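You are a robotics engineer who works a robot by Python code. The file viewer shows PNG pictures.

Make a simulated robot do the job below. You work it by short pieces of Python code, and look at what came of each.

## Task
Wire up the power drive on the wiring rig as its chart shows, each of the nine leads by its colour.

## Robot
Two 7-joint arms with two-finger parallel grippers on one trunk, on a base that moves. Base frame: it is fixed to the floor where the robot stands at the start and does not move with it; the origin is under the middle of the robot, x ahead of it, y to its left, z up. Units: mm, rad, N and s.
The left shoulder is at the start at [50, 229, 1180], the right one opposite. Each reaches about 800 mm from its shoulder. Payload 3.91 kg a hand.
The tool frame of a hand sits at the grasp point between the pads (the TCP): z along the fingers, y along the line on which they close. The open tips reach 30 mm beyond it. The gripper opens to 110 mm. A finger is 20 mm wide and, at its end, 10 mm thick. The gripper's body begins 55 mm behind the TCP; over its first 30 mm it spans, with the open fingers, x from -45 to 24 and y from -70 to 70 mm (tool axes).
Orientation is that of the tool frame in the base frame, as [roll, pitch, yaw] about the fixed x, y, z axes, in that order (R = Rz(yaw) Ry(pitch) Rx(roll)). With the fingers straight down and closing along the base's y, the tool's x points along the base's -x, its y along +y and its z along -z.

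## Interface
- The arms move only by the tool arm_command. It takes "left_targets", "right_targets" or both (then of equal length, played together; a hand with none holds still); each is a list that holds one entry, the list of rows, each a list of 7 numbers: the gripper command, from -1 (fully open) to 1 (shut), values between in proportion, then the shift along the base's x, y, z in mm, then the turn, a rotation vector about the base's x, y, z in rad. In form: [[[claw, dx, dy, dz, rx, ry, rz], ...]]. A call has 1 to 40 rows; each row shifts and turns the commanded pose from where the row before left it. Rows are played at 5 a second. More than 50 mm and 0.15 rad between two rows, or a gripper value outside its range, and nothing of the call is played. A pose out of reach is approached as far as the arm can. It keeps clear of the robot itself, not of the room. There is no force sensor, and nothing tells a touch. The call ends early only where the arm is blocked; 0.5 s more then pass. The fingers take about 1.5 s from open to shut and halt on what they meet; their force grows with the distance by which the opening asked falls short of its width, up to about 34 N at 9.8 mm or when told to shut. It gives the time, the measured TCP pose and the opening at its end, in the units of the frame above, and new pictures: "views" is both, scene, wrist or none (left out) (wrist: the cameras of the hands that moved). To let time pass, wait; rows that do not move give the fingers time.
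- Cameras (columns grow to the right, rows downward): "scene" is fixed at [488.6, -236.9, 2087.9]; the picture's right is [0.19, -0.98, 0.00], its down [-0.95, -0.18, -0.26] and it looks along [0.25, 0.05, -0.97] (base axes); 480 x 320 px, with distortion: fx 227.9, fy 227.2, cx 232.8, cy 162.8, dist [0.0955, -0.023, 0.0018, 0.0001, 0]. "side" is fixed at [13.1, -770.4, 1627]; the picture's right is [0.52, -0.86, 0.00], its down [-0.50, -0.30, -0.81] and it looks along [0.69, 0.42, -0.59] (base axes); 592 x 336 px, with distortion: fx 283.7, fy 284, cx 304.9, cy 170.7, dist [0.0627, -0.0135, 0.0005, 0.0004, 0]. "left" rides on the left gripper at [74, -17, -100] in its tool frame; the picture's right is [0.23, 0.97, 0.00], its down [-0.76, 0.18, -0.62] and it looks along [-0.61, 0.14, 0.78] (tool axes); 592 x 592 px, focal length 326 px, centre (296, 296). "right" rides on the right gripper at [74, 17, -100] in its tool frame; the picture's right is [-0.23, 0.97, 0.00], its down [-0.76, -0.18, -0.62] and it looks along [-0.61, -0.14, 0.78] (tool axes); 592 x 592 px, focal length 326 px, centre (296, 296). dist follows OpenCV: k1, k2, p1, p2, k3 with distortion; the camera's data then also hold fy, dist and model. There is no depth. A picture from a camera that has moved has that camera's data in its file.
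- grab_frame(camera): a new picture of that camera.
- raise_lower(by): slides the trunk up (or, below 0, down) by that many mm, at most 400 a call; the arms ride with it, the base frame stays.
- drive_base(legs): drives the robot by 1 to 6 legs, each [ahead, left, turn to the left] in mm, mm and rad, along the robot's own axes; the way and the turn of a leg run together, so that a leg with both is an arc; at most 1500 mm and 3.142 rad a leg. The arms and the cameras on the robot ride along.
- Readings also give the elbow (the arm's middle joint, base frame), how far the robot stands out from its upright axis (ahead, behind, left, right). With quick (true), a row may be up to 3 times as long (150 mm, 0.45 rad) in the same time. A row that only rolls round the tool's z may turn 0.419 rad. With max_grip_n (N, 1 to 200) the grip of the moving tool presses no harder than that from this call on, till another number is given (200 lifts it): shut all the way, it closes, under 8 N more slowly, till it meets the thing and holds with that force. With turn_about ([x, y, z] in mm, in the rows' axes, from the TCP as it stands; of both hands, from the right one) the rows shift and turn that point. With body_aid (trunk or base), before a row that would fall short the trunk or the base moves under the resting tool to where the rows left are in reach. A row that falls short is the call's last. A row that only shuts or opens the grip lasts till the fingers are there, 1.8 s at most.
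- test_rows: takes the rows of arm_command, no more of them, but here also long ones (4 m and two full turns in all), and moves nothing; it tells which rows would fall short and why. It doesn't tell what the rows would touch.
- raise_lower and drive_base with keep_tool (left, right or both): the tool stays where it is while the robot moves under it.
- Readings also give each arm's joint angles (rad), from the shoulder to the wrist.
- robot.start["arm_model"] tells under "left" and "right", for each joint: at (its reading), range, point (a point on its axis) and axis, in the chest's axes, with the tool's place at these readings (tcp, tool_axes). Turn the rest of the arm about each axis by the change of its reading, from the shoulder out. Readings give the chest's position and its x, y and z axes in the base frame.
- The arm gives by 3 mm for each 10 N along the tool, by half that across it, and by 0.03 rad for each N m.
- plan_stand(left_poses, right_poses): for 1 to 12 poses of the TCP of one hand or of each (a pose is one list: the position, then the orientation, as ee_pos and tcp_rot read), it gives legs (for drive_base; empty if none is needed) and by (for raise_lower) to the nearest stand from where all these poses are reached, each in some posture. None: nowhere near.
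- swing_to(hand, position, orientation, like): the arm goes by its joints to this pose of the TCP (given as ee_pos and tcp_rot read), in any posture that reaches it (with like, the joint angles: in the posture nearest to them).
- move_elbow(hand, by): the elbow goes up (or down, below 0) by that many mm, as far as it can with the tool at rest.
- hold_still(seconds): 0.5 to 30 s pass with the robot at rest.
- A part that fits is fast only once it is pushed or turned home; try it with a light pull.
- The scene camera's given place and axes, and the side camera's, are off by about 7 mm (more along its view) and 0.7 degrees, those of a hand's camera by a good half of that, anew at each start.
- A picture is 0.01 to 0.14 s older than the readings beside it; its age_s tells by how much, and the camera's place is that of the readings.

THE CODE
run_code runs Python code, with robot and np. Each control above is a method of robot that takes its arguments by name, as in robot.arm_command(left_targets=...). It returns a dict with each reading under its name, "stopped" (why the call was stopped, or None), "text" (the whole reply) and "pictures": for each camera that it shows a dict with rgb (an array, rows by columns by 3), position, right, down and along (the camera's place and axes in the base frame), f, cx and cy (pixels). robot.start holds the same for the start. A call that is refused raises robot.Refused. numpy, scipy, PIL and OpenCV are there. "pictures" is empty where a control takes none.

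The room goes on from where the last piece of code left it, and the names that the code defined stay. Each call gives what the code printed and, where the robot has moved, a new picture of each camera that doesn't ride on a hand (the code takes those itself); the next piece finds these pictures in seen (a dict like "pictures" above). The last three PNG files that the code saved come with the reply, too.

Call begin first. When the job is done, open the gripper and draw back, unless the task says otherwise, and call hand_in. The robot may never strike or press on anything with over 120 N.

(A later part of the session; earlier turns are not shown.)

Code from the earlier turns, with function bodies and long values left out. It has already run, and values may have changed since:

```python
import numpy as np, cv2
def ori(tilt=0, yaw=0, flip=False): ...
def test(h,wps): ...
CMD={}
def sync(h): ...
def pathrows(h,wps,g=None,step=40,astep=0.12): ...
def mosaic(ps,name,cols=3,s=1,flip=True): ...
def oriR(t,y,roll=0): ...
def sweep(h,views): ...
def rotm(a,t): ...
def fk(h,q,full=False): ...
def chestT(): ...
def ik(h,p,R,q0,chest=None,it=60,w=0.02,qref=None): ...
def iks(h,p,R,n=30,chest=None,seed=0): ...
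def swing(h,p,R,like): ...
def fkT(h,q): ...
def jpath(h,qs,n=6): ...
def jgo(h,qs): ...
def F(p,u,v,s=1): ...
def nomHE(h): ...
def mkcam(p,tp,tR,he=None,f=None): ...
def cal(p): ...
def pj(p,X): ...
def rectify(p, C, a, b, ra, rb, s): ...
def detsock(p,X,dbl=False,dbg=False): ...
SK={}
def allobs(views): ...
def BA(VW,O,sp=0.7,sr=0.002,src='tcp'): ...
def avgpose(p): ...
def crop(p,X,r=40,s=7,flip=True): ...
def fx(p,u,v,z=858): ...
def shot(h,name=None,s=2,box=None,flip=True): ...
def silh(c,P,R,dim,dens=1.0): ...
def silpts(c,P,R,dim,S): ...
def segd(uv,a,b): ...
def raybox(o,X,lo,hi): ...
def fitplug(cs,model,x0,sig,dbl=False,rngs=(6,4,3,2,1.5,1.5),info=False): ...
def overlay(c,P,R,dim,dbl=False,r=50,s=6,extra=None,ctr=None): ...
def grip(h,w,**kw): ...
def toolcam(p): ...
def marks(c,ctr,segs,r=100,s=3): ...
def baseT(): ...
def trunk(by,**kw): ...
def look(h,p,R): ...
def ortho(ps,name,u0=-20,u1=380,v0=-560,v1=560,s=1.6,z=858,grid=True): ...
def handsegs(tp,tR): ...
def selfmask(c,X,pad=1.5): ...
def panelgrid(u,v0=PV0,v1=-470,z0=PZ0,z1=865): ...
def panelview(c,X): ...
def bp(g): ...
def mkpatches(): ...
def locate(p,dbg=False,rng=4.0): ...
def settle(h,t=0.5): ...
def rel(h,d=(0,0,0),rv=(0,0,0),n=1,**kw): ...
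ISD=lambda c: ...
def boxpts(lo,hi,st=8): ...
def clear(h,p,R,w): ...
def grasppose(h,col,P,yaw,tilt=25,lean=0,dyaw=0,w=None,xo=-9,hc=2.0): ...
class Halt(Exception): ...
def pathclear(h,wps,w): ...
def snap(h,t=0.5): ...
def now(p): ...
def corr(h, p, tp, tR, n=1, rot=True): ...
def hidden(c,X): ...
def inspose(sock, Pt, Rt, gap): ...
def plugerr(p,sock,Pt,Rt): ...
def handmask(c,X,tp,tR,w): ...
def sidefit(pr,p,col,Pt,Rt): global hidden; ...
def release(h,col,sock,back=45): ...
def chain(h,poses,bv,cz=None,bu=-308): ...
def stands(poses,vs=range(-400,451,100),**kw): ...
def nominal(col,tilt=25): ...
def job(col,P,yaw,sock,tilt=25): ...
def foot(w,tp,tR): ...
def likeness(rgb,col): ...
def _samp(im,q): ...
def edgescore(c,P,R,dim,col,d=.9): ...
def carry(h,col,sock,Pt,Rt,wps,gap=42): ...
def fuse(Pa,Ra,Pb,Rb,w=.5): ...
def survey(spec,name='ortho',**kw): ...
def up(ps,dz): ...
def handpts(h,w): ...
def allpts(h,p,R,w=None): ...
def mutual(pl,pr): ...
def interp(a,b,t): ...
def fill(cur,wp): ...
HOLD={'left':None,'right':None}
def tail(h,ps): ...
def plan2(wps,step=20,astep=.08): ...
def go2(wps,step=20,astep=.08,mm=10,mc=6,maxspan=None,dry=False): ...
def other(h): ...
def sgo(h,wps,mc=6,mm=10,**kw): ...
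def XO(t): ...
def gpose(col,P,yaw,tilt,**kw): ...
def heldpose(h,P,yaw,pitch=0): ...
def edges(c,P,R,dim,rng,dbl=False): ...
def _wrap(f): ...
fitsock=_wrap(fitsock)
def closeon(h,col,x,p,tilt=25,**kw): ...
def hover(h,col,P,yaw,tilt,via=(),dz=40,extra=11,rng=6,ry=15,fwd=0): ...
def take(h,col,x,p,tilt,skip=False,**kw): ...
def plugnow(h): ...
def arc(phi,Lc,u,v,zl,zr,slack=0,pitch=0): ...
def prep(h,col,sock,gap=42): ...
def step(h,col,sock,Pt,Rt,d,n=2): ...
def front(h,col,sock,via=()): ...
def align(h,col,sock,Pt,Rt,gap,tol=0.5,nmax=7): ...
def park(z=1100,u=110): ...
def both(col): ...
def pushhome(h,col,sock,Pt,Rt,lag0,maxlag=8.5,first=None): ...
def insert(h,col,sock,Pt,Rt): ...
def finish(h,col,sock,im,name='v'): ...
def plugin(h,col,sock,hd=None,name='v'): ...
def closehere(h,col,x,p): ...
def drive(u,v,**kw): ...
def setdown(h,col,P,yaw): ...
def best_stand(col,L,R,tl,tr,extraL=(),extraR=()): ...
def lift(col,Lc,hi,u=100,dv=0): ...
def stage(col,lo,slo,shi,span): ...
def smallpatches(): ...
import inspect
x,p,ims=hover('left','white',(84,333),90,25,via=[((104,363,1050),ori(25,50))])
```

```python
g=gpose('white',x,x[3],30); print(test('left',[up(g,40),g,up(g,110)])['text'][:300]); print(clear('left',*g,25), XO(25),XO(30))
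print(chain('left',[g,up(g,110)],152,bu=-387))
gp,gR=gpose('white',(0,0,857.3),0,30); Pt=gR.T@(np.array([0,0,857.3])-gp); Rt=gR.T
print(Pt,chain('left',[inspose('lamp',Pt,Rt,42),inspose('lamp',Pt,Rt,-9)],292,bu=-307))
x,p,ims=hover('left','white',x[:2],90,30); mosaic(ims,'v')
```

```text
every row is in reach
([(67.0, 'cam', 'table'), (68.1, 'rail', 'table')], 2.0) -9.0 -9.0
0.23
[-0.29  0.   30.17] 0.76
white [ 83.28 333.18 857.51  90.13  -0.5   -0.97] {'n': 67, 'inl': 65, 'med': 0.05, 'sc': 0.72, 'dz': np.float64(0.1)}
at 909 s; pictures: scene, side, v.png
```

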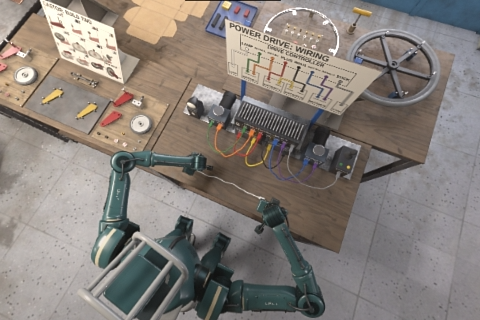

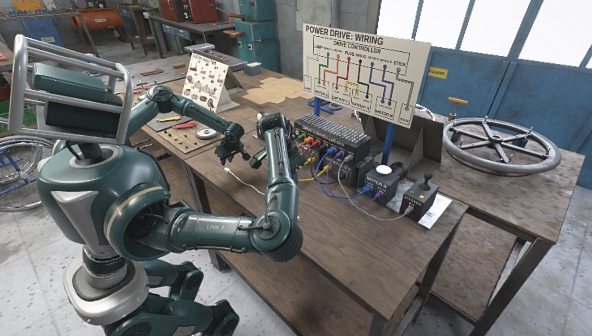

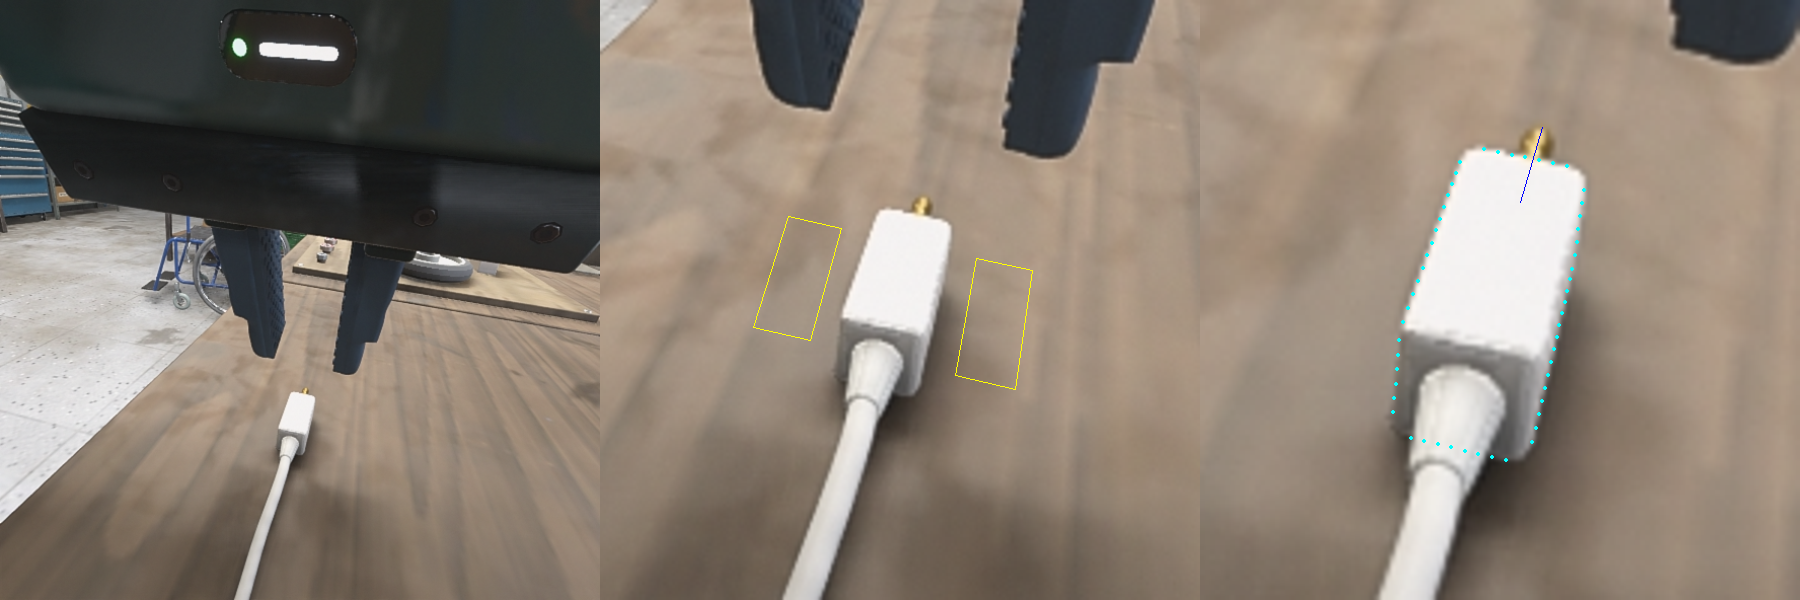

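```python
ims=take('left','white',x,p,30)
print(clear('left',*inspose('lamp',*HOLD['left'],0),13))
x,p,ims2=hover('right','white',(84,-108),-90,14,via=[((84,-163,1060),ori(20,-55))]); mosaic(ims+ims2,'v',cols=3,s=.8)
```

```text
table [ 83.94 333.91 857.42  90.08  -0.55  -0.04] {'n': 66, 'inl': 59, 'med': 0.08, 'sc': 0.65, 'dz': np.float64(0.1)}
at [-0.77 -0.69 -0.26] [ 83.5  333.08 857.39  90.    -0.62  -0.26] 58 65
width 12.8 hand [-0.19  0.29 29.8 ] tilt 29.7 [-0.08  0.29 -0.06  0.04 -0.03 -0.23] 42 42
([(6.3, 'fing', 'lamp'), (18.1, 'box', 'lamp')], 56.3)
white [  84.57 -106.18  857.58  -89.81   -0.51    0.99] {'n': 78, 'inl': 77, 'med': 0.06, 'sc': 0.77, 'dz': np.float64(0.2)}
at 919 s; pictures: scene, side, v.png
```

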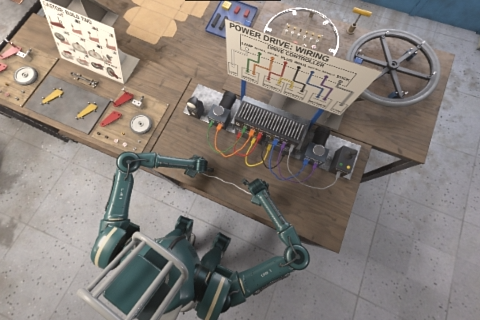

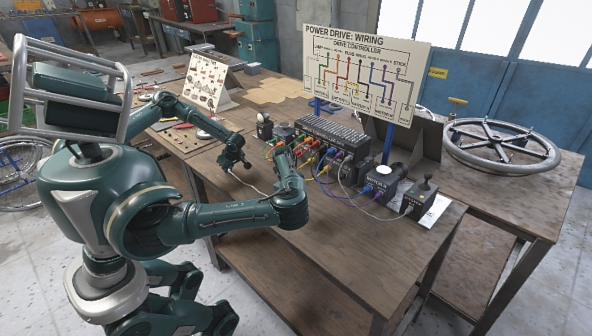

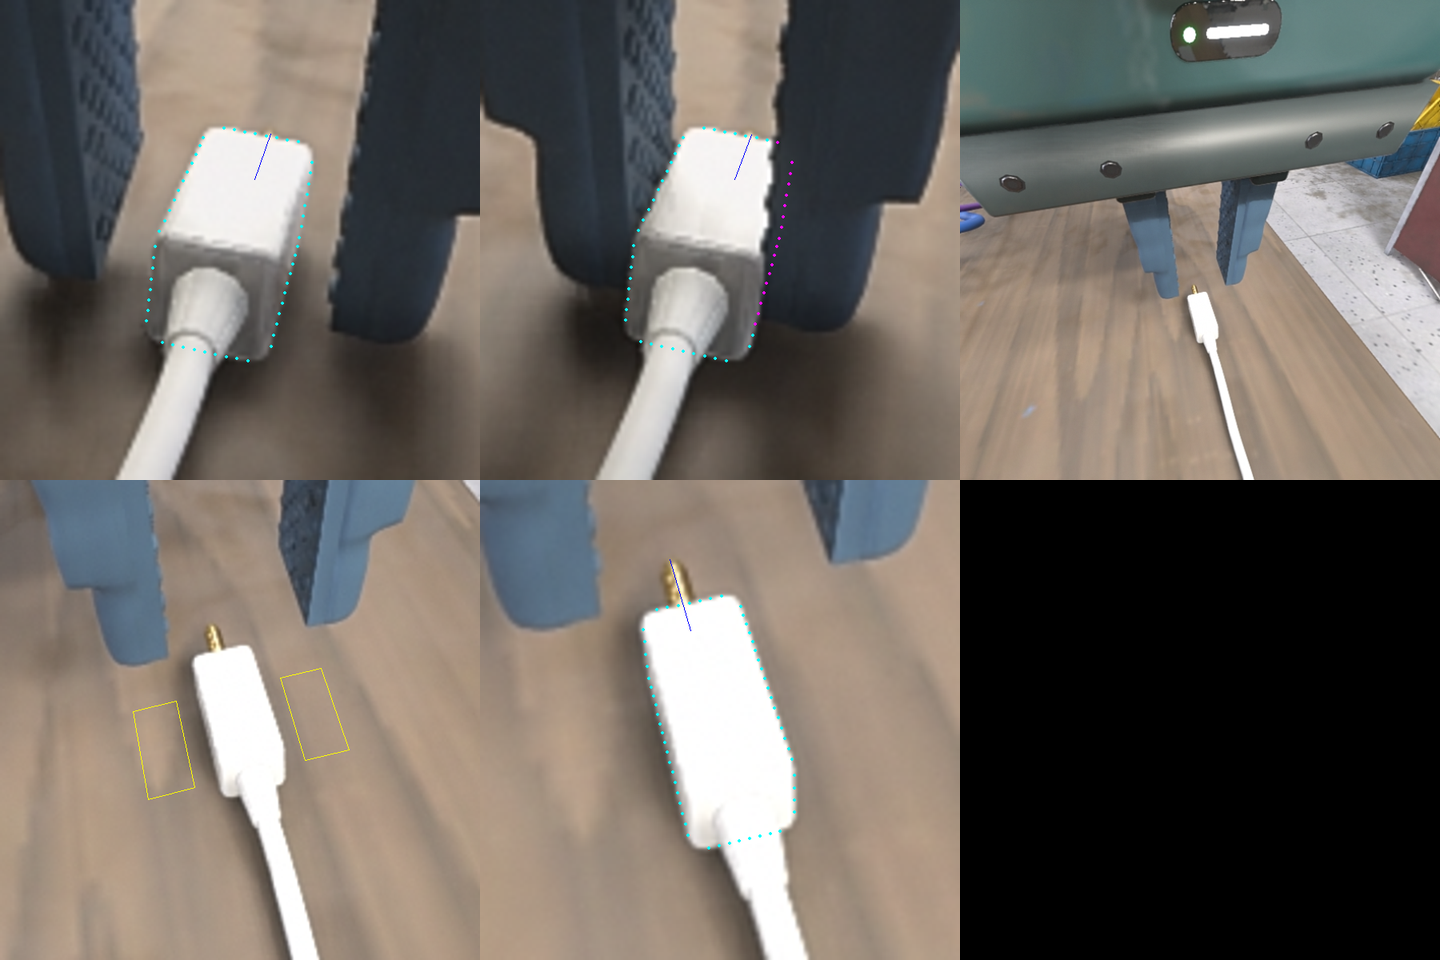

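```python
ims=take('right','white',x,p,14); mosaic(ims+lift('white',390,'right',u=90),'v0',cols=6,s=.5)
```

```text
table [  84.91 -105.36  857.35  -89.73    0.1     1.03] {'n': 81, 'inl': 81, 'med': 0.04, 'sc': 0.8, 'dz': np.float64(0.0)}
at [-0.47 -0.36  1.67] [  84.29 -106.26  857.4   -89.78    0.27    1.09] 81 81
width 12.8 hand [-2.09  0.13 29.45] tilt 14.2 [ 0.06  0.13  0.04 -0.11  0.01 -0.22] 47 47
[ 83.36 333.1  856.25] 89.89762433726095 [  84.44 -106.54  856.83] -89.84195392914687 389.6402143610864
{'mutual': 114.5, 'rig': (80.2, 'cam', 'table', 'left'), 'low': 15.6, 'span': 388.9, 'n': 23}
left [-0.01 -0.01  0.01 -0.01 -0.03  0.22] 40 41 12.8
right [ 0.07  0.06  0.1  -0.03 -0.03 -0.21] 43 47 12.8
at 931 s; pictures: scene, side, v0.png
```

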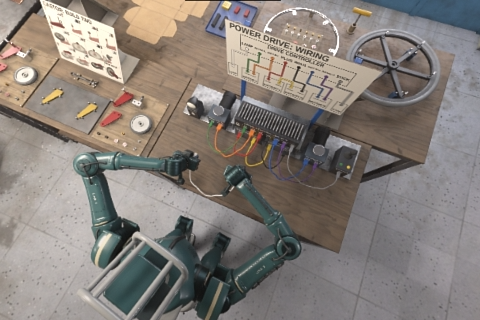

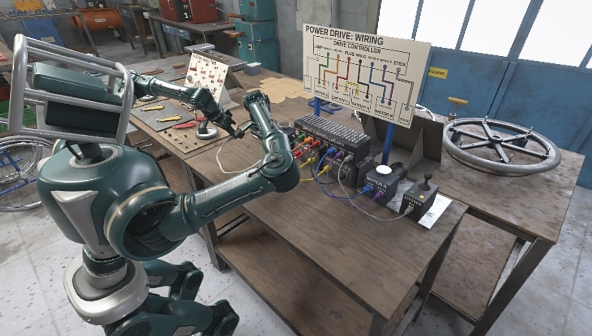

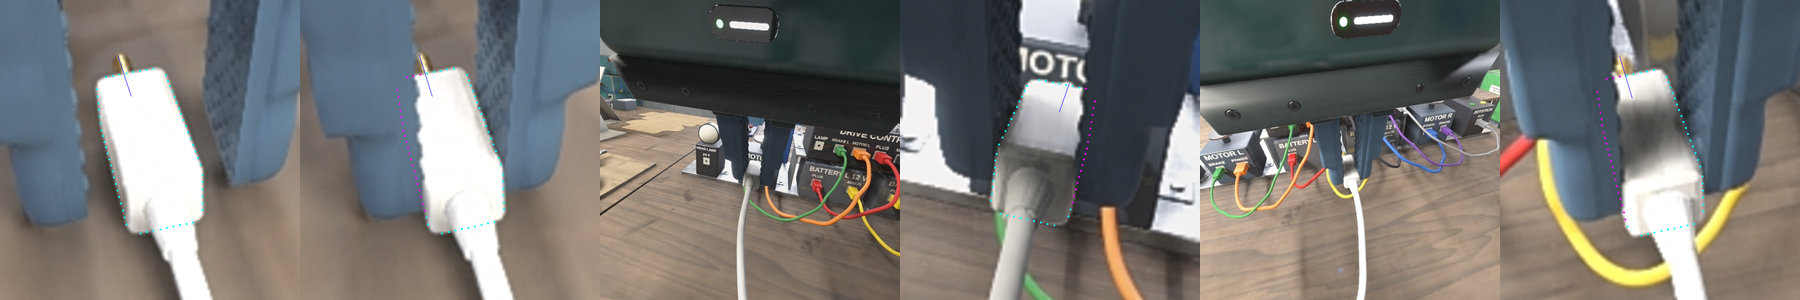

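```python
drive(-307,292); hd=stage('white','left','lamp','cLAMP',330)
```

```text
base (array([-308.83,  289.78]), 0.0030000000000000027) 932.7
{'mutual': 120.6, 'rig': (48.3, 'fing', 'lamp', 'left'), 'low': 56.3, 'span': 295.8, 'n': 10}
left T [288.95 428.41 938.6 ] z [ 0.49  0.   -0.87] y [-0.  1.  0.] w 12.8 q [ 1.75  0.53 -1.9   1.56  1.25 -1.09  1.15] elb [  14.  661. 1170.]
every row is in reach ([(6.3, 'fing', 'lamp'), (18.1, 'box', 'lamp')], 56.3)
hand [-0.02 -0.02 -0.01 -0.07 -0.    0.17] 40 41 {'gap': 43.03, 'tip': array([0.32, 0.06]), 'front': array([0.3 , 0.09]), 'rpy': array([0. , 0.1, 0. ])} 46 12.8
at 936 s; pictures: scene, side, v.png
```

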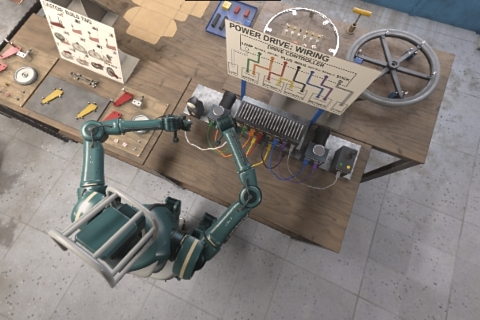

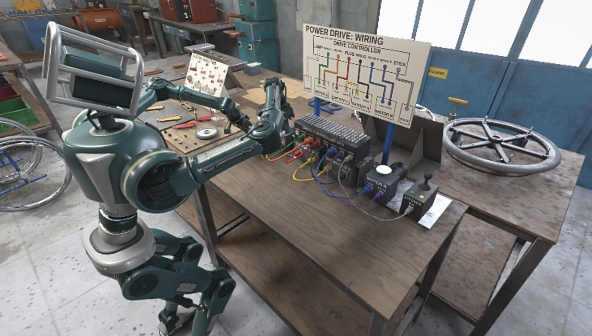

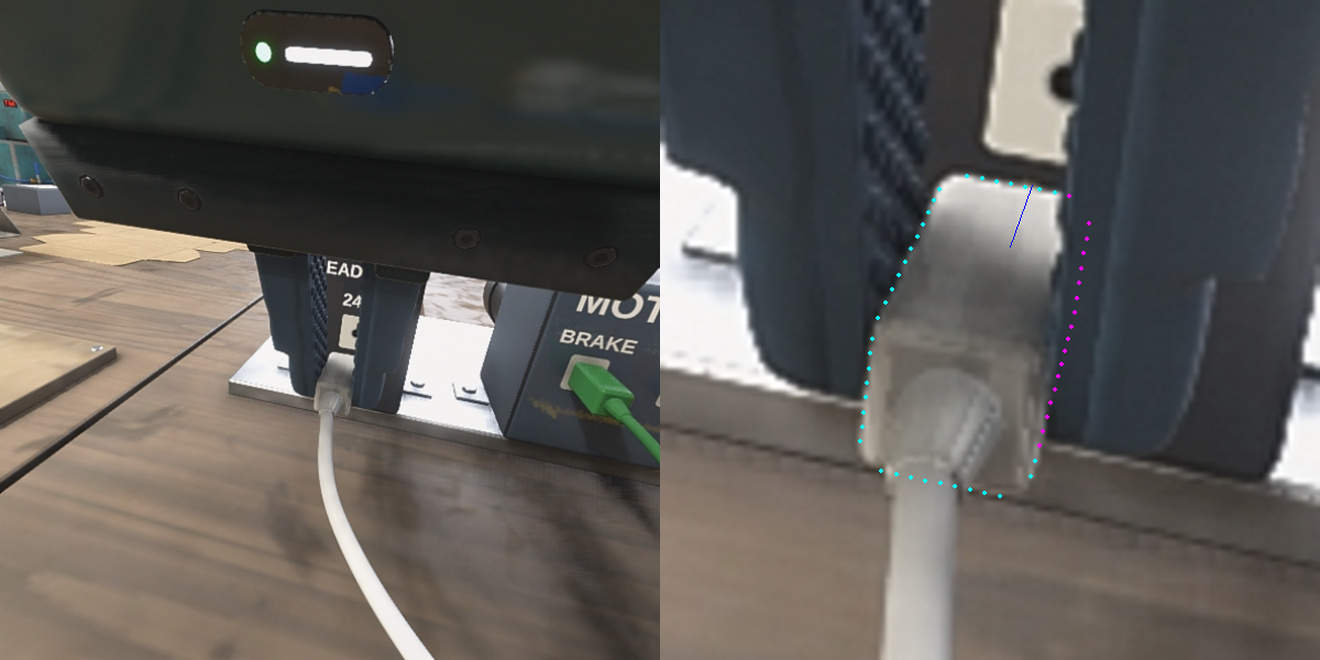

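```python
p=snap('left')
print(p.keys())
```

```text
dict_keys(['position', 'right', 'down', 'along', 'f', 'cx', 'cy', 'age_s', 'rgb', 'tcp', 'raw', 'cmd', 'hand', 'width', 'q', 'cam', 'loc', 'inf'])
at 936 s; pictures: scene, side
```

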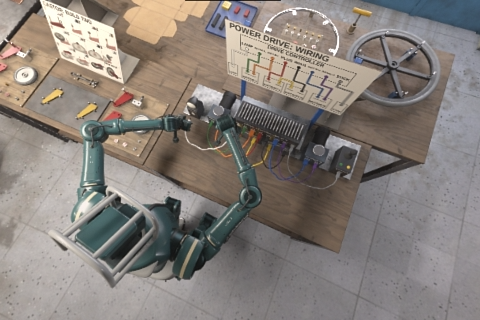

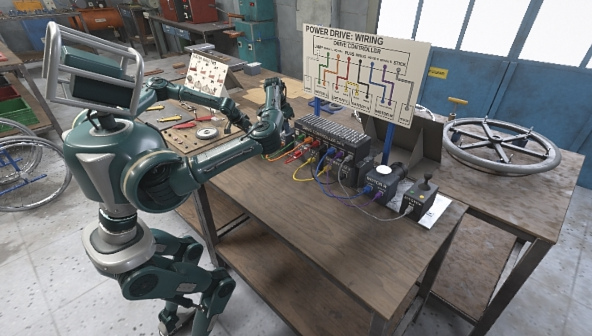

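```python
print(p['inf'])
def sockover(p,sock,r=45,s=8):
    c=np.array(SK[sock]); t=np.linspace(0,2*np.pi,17)
    circ=[c+[0,2.3*np.cos(a),2.3*np.sin(a)] for a in t]; sq=[c+[0,a*10,b*10] for a,b in((1,1),(1,-1),(-1,-1),(-1,1),(1,1))]
    return np.array(marks(p['cam'],c,[circ,sq],r=r,s=s))
mosaic([cv2.resize(sockover(p,'lamp'),(600,600)),cv2.resize(sockover(p,'mLb'),(600,600))],'v')
```

```text
{'n': 46, 'med': 0.08, 'x': array([-0.07,  0.61, -1.18, -0.53,  0.19,  0.67]), 'sd': array([0.14, 0.11, 0.12])}
at 936 s; pictures: v.png
```

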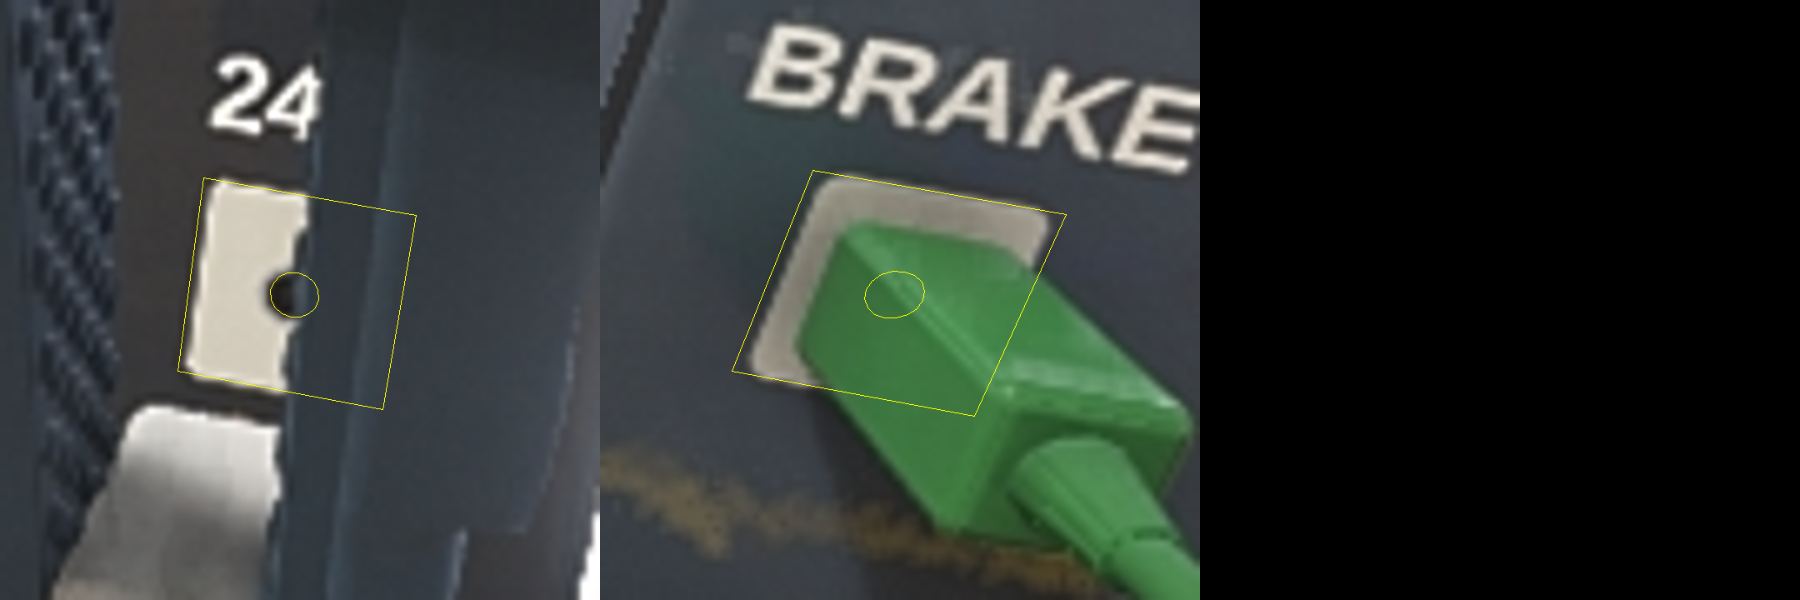

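```python
plugin('left','white','lamp',HOLD['left'],'v0')
```

```text
gap 42.98 [0.32 0.14] [ 0.1  0.1 -0.1] 46
   gap 16.94 [ 0.49 -0.89] [ 0.1  0.1 -0.1] 71
   gap 16.95 [ 0.48 -0.91] [ 0.1  0.1 -0.1] 72
   gap 17.94 [0.12 0.13] [ 0.1  0.1 -0.1] 75
  6.5 gap  10.92 tip [-0.14  0.09] rpy [ 0.1  0.  -0.2] slip [-0.06 -0.04  0.14] lag [-0.7  0.8 -0.7] n 61
  4.0 gap   8.98 tip [-0.15  0.04] rpy [ 0.1  0.2 -0.1] slip [-0.06 -0.04  0.15] lag [-2.7  0.7 -0.7] n 57
  4.0 gap   5.54 tip [-0.14  0.01] rpy [ 0.1  0.3 -0.2] slip [-0.06 -0.04  0.14] lag [-3.2  0.8 -0.6] n 56
  2.0 gap   4.55 tip [-0.15  0.01] rpy [ 0.1  0.4 -0.1] slip [-0.07 -0.04  0.11] lag [-4.1  0.7 -0.5] n 55
  2.0 gap   3.92 tip [-0.14 -0.01] rpy [ 0.1  0.7 -0.1] slip [-0.06 -0.03  0.12] lag [-5.4  0.8 -0.3] n 52
  2.0 gap   0.86 tip [-0.09 -0.06] rpy [ 0.2  0.5 -0. ] slip [-0.06 -0.03  0.12] lag [-4.4  0.7 -0.5] n 48
  2.0 gap   0.10 tip [-0.1 -0.1] rpy [ 0.3  0.7 -0.1] slip [-0.07 -0.02  0.09] lag [-5.6  0.7 -0.4] n 51
  2.0 gap  -0.04 tip [-0.12 -0.19] rpy [ 0.2  1.  -0.2] slip [-0.07 -0.01  0.07] lag [-7.3  0.8 -0.3] n 51
 -7.6 gap   0.05 tip [-0.09 -0.03] rpy [ 0.1 -0.2  0. ] slip [-0.07 -0.01  0.08] lag [-0.3  0.7 -1. ] n 49
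pull: moved 0.09 at -0.9
  1.2 gap   0.07 tip [-0.09 -0.07] rpy [ 0.1 -0.1  0. ] slip [-0.07 -0.01  0.07] lag [-1.4  0.7 -1. ] n 48
seated [-0.34 -0.17  0.02 -0.17  0.07  0.34] 66 71
after [-0.49 -0.06  0.02 -1.32 -0.    0.58] 52 61
at 956 s; pictures: scene, side, v0.png
```

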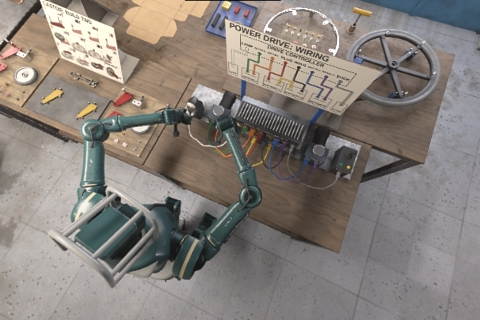

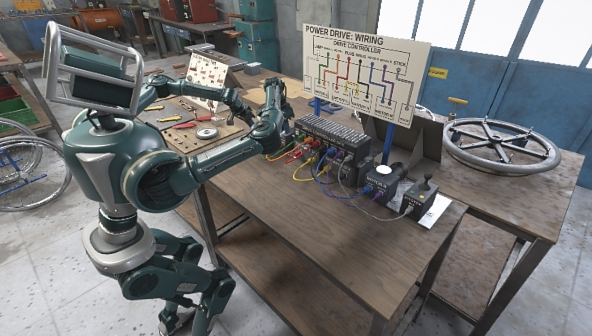

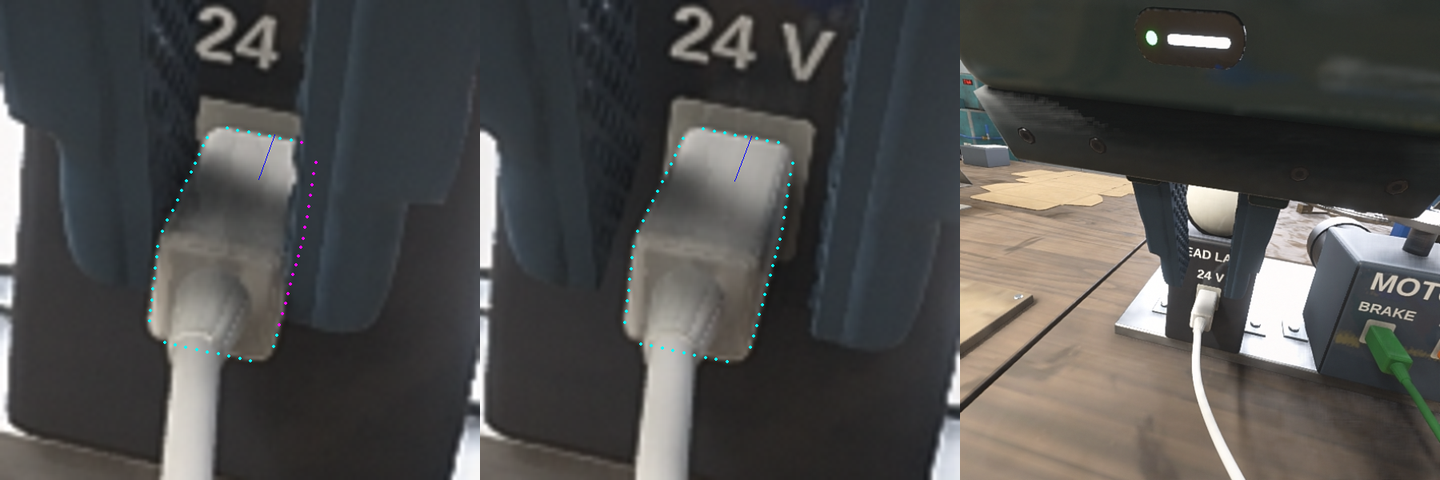

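```python
cp,cR=CMD['left']; sgo('left',[(cp+[-40,30,50],None),((170,510,1090),ori(15,0))])
hd=front('right','white','cLAMP')
```

```text
right T [ 303.09  155.55 1036.4 ] z [ 0.24  0.   -0.97] y [-0.01  1.    0.  ] w 12.8 q [ 1.77  0.4  -1.59  1.17  1.55 -1.51  0.77] elb [  32.  -41. 1183.]
hand [ 0.07  0.09  0.1  -0.05 -0.04 -0.14] 36 47 {'gap': 34.74, 'tip': array([0.7 , 1.15]), 'front': array([0.73, 1.14]), 'rpy': array([-0. , -0.1, -0.2])} 299 12.8
at 959 s; pictures: scene, side, v.png
```

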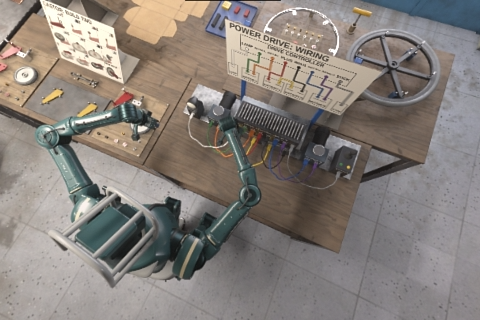

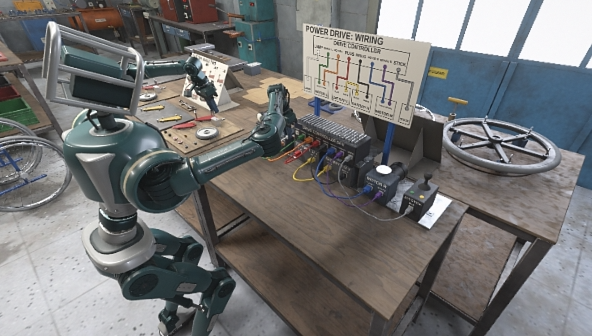

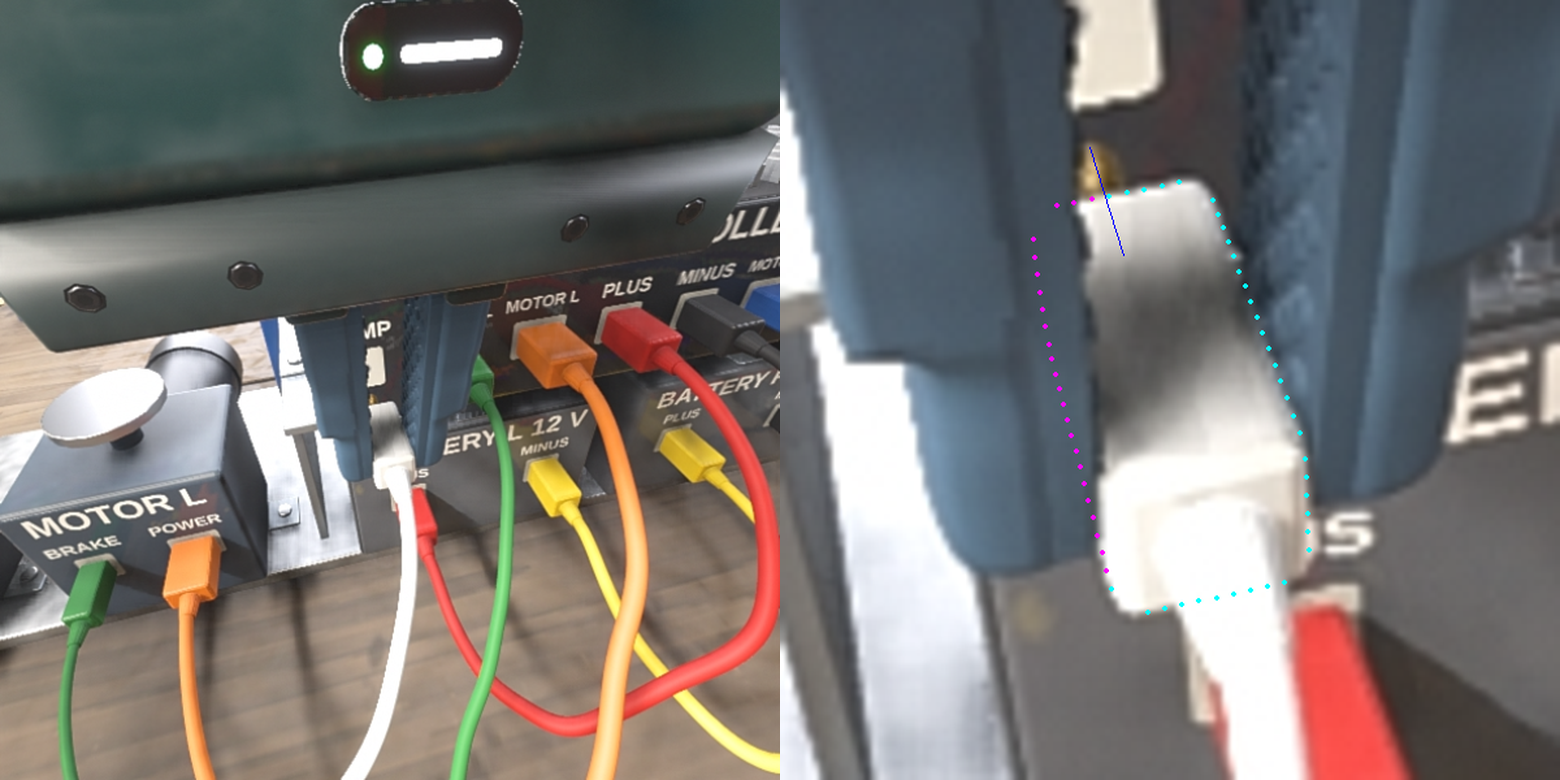

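```python
plugin('right','white','cLAMP',HOLD['right'],'v0'); cp,cR=CMD['right']; sgo('right',[(cp+[-40,0,30],None)])
```

```text
gap 34.81 [0.61 1.14] [ 0. -0. -0.] 299
   gap 17.64 [-0.95 -0.45] [0. 0. 0.] 307
   gap 17.62 [-1.06 -0.34] [ 0.  0. -0.] 308
   gap 17.1 [ 0.29 -0.48] [ 0.  0. -0.] 312
  6.5 gap  10.68 tip [-0.06 -0.09] rpy [ 0.   0.1 -0. ] slip [-0.35 -0.07 -0.22] lag [-0.  -0.6  0.7] n 296
  4.0 gap   8.75 tip [-0.03 -0.09] rpy [-0.   0.3 -0.2] slip [0.11 0.09 0.02] lag [-2.  -0.4  0.8] n 288
  4.0 gap   5.56 tip [-0.06 -0.09] rpy [-0.   0.6 -0.1] slip [0.07 0.09 0.02] lag [-2.7 -0.5  1. ] n 291
  2.0 gap   4.73 tip [-0.04 -0.09] rpy [-0.1  0.7 -0.1] slip [-0.02  0.11 -0.06] lag [-3.7 -0.4  1.1] n 285
  2.0 gap   1.91 tip [-0.06 -0.11] rpy [ 0.   0.6 -0.1] slip [0.12 0.07 0.08] lag [-3.  -0.5  1. ] n 279
  2.0 gap   0.25 tip [-0.02 -0.11] rpy [-0.1  0.7 -0.1] slip [0.11 0.07 0.06] lag [-3.3 -0.4  1. ] n 274
  2.0 gap   0.07 tip [-0.04 -0.13] rpy [-0.1  0.9 -0.1] slip [0.11 0.07 0.05] lag [-5.  -0.5  1.2] n 269
 -6.5 gap   0.09 tip [-0.06 -0.03] rpy [-0.   0.  -0.2] slip [ 0.04  0.09 -0.01] lag [ 1.1 -0.4  0.7] n 278
pull: moved 0.02 at -1.0
  1.3 gap   0.11 tip [-0.04 -0.06] rpy [-0.   0.3 -0.1] slip [0.09 0.07 0.04] lag [-0.2 -0.4  0.8] n 275
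seated [0.06 0.14 0.02 0.92 0.01 0.25] 75 77
after [-0.07  0.13  0.04  2.19 -0.16  0.43] 72 72
at 978 s; pictures: scene, side, v0.png
```

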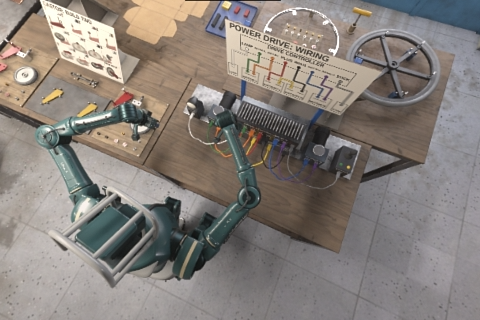

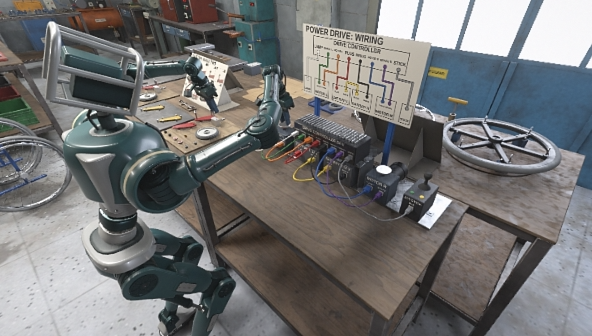

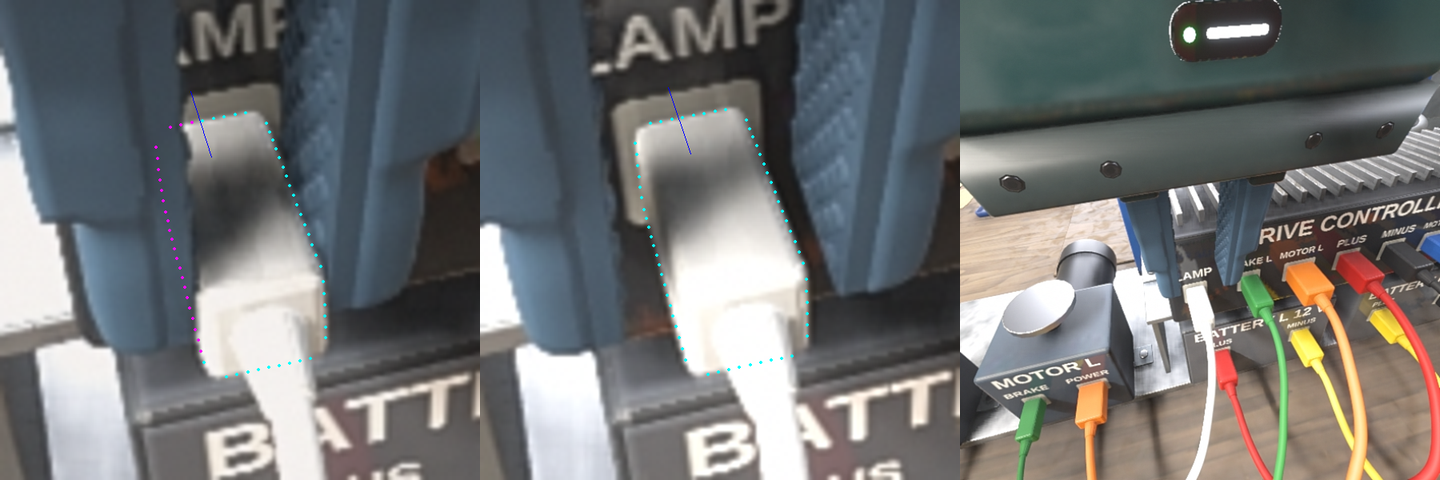

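```python
park(); grip('left',110); grip('right',110)
drive(-315,150)
WIRE={'white':('cLAMP','lamp'),'green':('cBL','mLb'),'orange':('cML','mLp'),'red':('cP','bLp'),'yellow':('bLm','bRp'),'black':('cM','bRm'),'blue':('cMR','mRp'),'purple':('cBR','mRb'),'grey':('cST','stick')}
FP=[]
for h,v,z in [('left',370,1060),('left',260,1075),('right',-10,1085),('right',-110,1085)]:
    sgo(h,[((250,v,z),ori(12,0))]); p=snap(h); FP.append(p); print(h,v,p['inf']['n'])
    if h=='left' and v==260: sgo(h,[((150,420,1100),ori(15,0))])
mosaic([q['rgb'] for q in FP],'v',cols=2,s=1.3)
```

```text
{'mutual': 273.4, 'rig': (83.4, 'fing', 'ctl', 'right'), 'low': 209.6, 'span': 0.0, 'n': 7}
base (array([-313.72,  143.88]), 0.0050000000000000044) 984.5
left 370 274
left 260 237
right -10 106
right -110 104
at 994 s; pictures: scene, side, v.png
```

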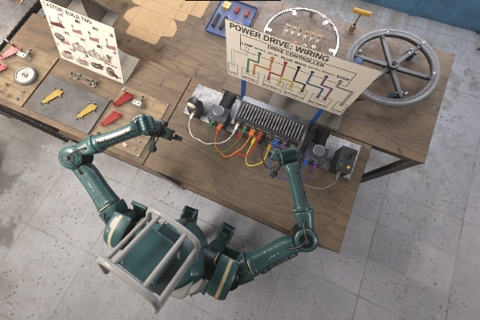

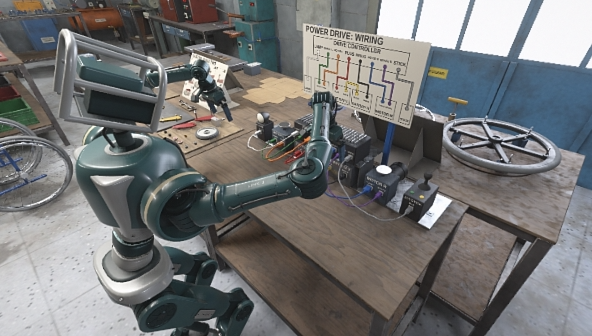

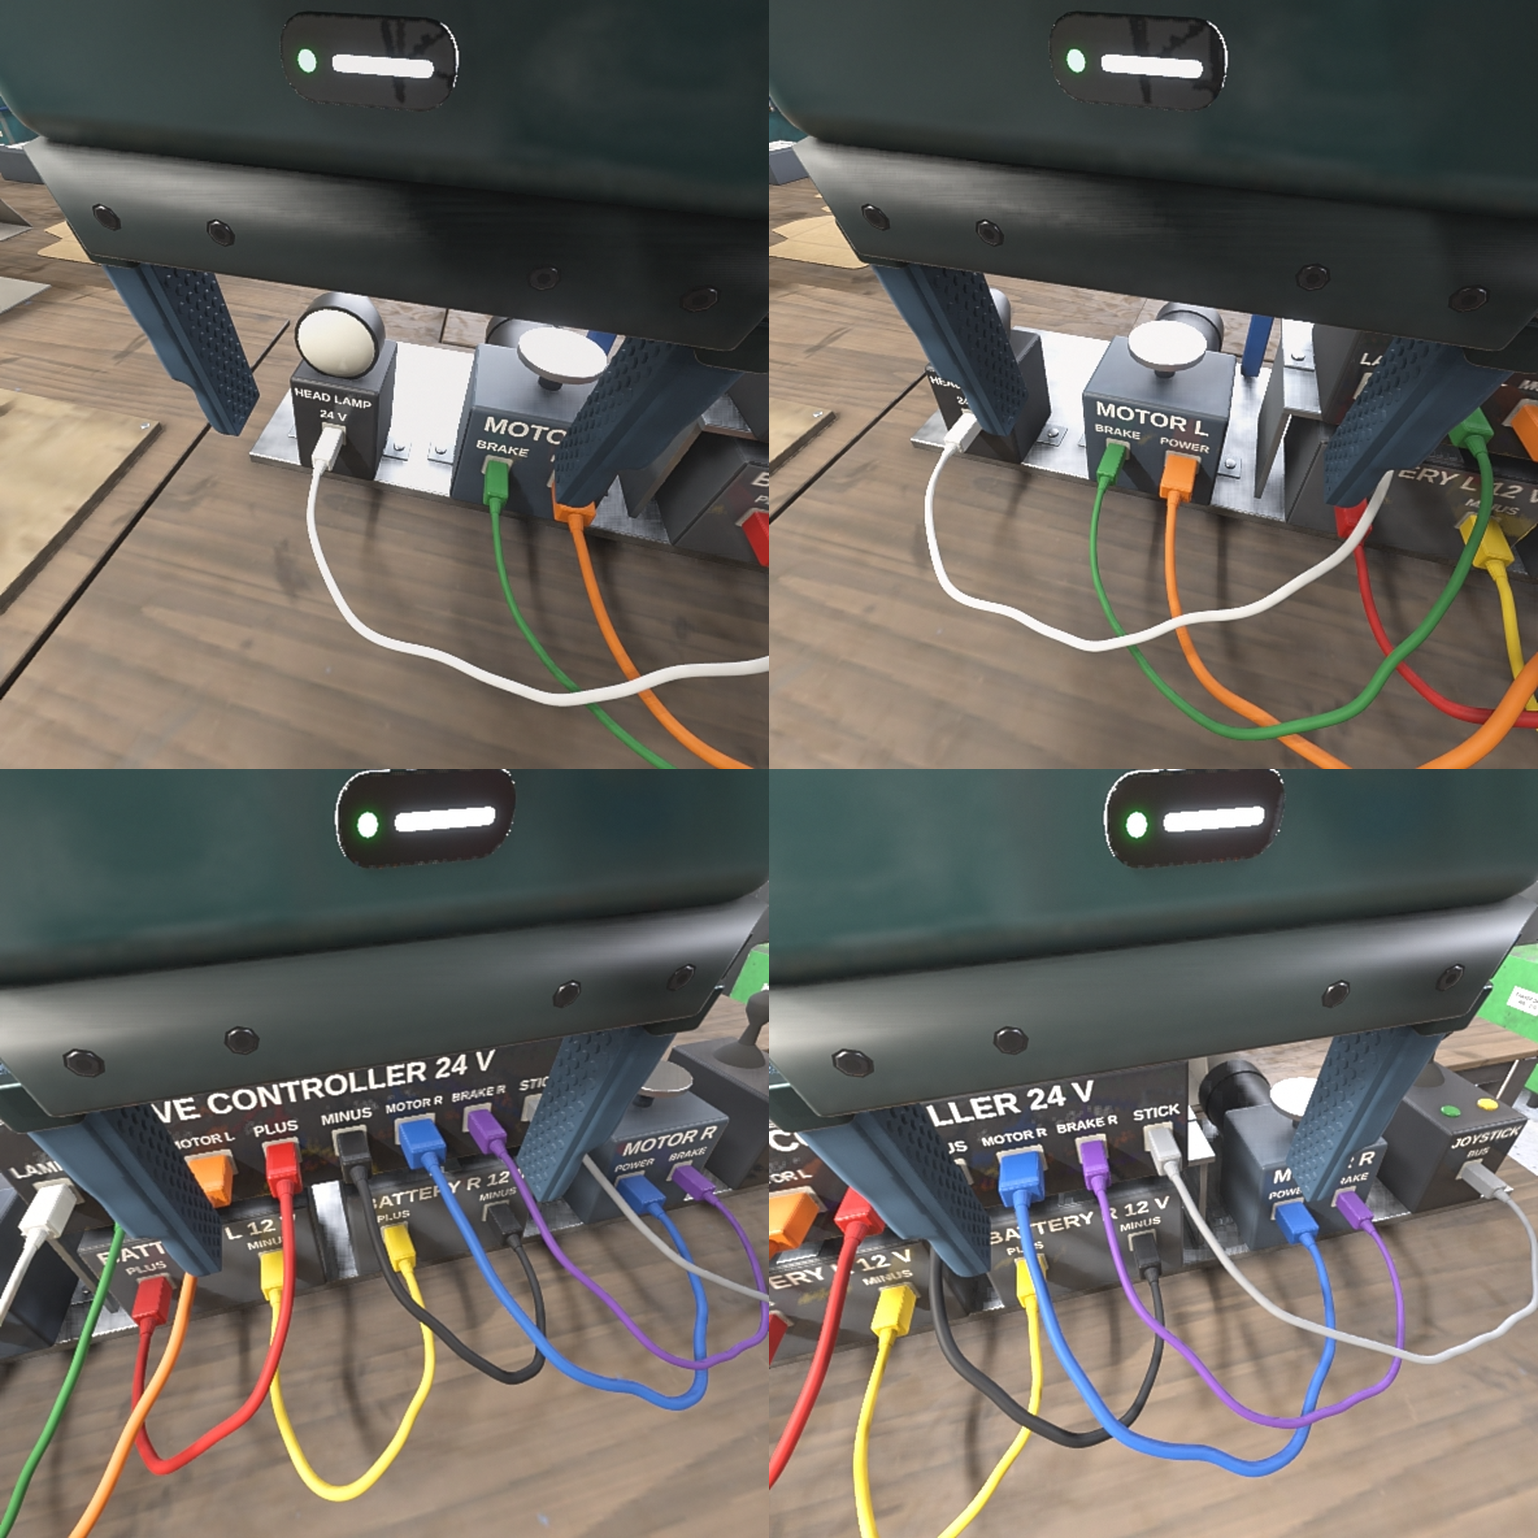

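```python
for h,v,z in [('right',45,1085),('right',100,1085)]:
    sgo(h,[((250,v,z),ori(12,0))]); p=snap(h); FP.append(p); print(h,v,p['inf']['n'])
park(); drive(-315,-100)
for h,v,z in [('right',-280,1065),('right',-380,1060)]:
    sgo(h,[((250,v,z),ori(12,0))]); p=snap(h); FP.append(p); print(h,v,p['inf']['n'])
use={'lamp':[0],'mLb':[0,1],'mLp':[1],'cLAMP':[5],'cBL':[5],'cML':[4,5],'cP':[2,4],'cM':[2],'cMR':[2,3],'cBR':[2,3],'cST':[3],'bLp':[2,4,5],'bLm':[3,5],'bRp':[2,4],'bRm':[2,3],'mRp':[6],'mRb':[6],'stick':[7]}
out=[]
for col,ss in WIRE.items():
    for s in ss:
        try:
            x,inf,ims=fitsock([FP[i] for i in use[s]],col,s); print(col,s,x,inf['inl'],inf['n']); out.append(ims[0])
        except Exception as e: print(col,s,'err',e)
mosaic(out,'v',cols=6,s=.5)
```

```text
right 45 116
right 100 110
{'mutual': 215.3, 'rig': (111.9, 'fing', 'ctl', 'right'), 'low': 204.9, 'span': 0.0, 'n': 9}
base (array([-313.45,  -98.75]), 0.0030000000000000027) 1002.3
right -280 280
right -380 237
white cLAMP [-0.08  0.14  0.06 -2.47 -0.59 -0.34] 48 49
white lamp [-0.29 -0.01 -0.   -2.33 -0.07  0.44] 40 43
green cBL [-0.64  0.18 -0.   -0.14  0.23 -0.34] 43 45
green mLb [-0.36  0.2  -0.01 -1.28  0.2  -0.4 ] 67 79
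orange cML [-0.01  0.46  0.03  0.53  0.08 -0.43] 77 104
orange mLp [ 0.07  0.1  -0.01 -1.29  0.19 -0.17] 47 47
red cP [-0.56  0.36  0.14  0.35  0.38 -0.15] 89 106
red bLp [-0.06  0.19  0.05 -2.3   0.44  0.25] 120 135
yellow bLm [-0.03  0.11  0.11 -1.01  0.09  0.08] 61 97
yellow bRp [-0.16  0.06 -0.02  2.37 -0.05  0.47] 70 80
black cM [-0.71  0.23 -0.03 -0.78  0.04 -0.32] 20 43
black bRm [-0.49 -0.12  0.   -1.93  0.04  0.29] 51 66
blue cMR [-0.12  0.46  0.11 -1.    0.66 -0.39] 94 106
blue mRp [ 0.25  0.64  0.02  0.45  0.3  -0.56] 46 47
purple cBR [-0.33  0.22  0.06 -0.13  0.65 -0.69] 86 93
purple mRb [-0.39  0.27 -0.02  0.82  0.11 -0.53] 42 42
grey cST [-0.52  0.04  0.    1.63 -0.02 -0.03] 34 43
grey stick [-0.39  0.18 -0.01  1.43 -0.03 -0.09] 35 40
at 1006 s; pictures: scene, side, v.png
```

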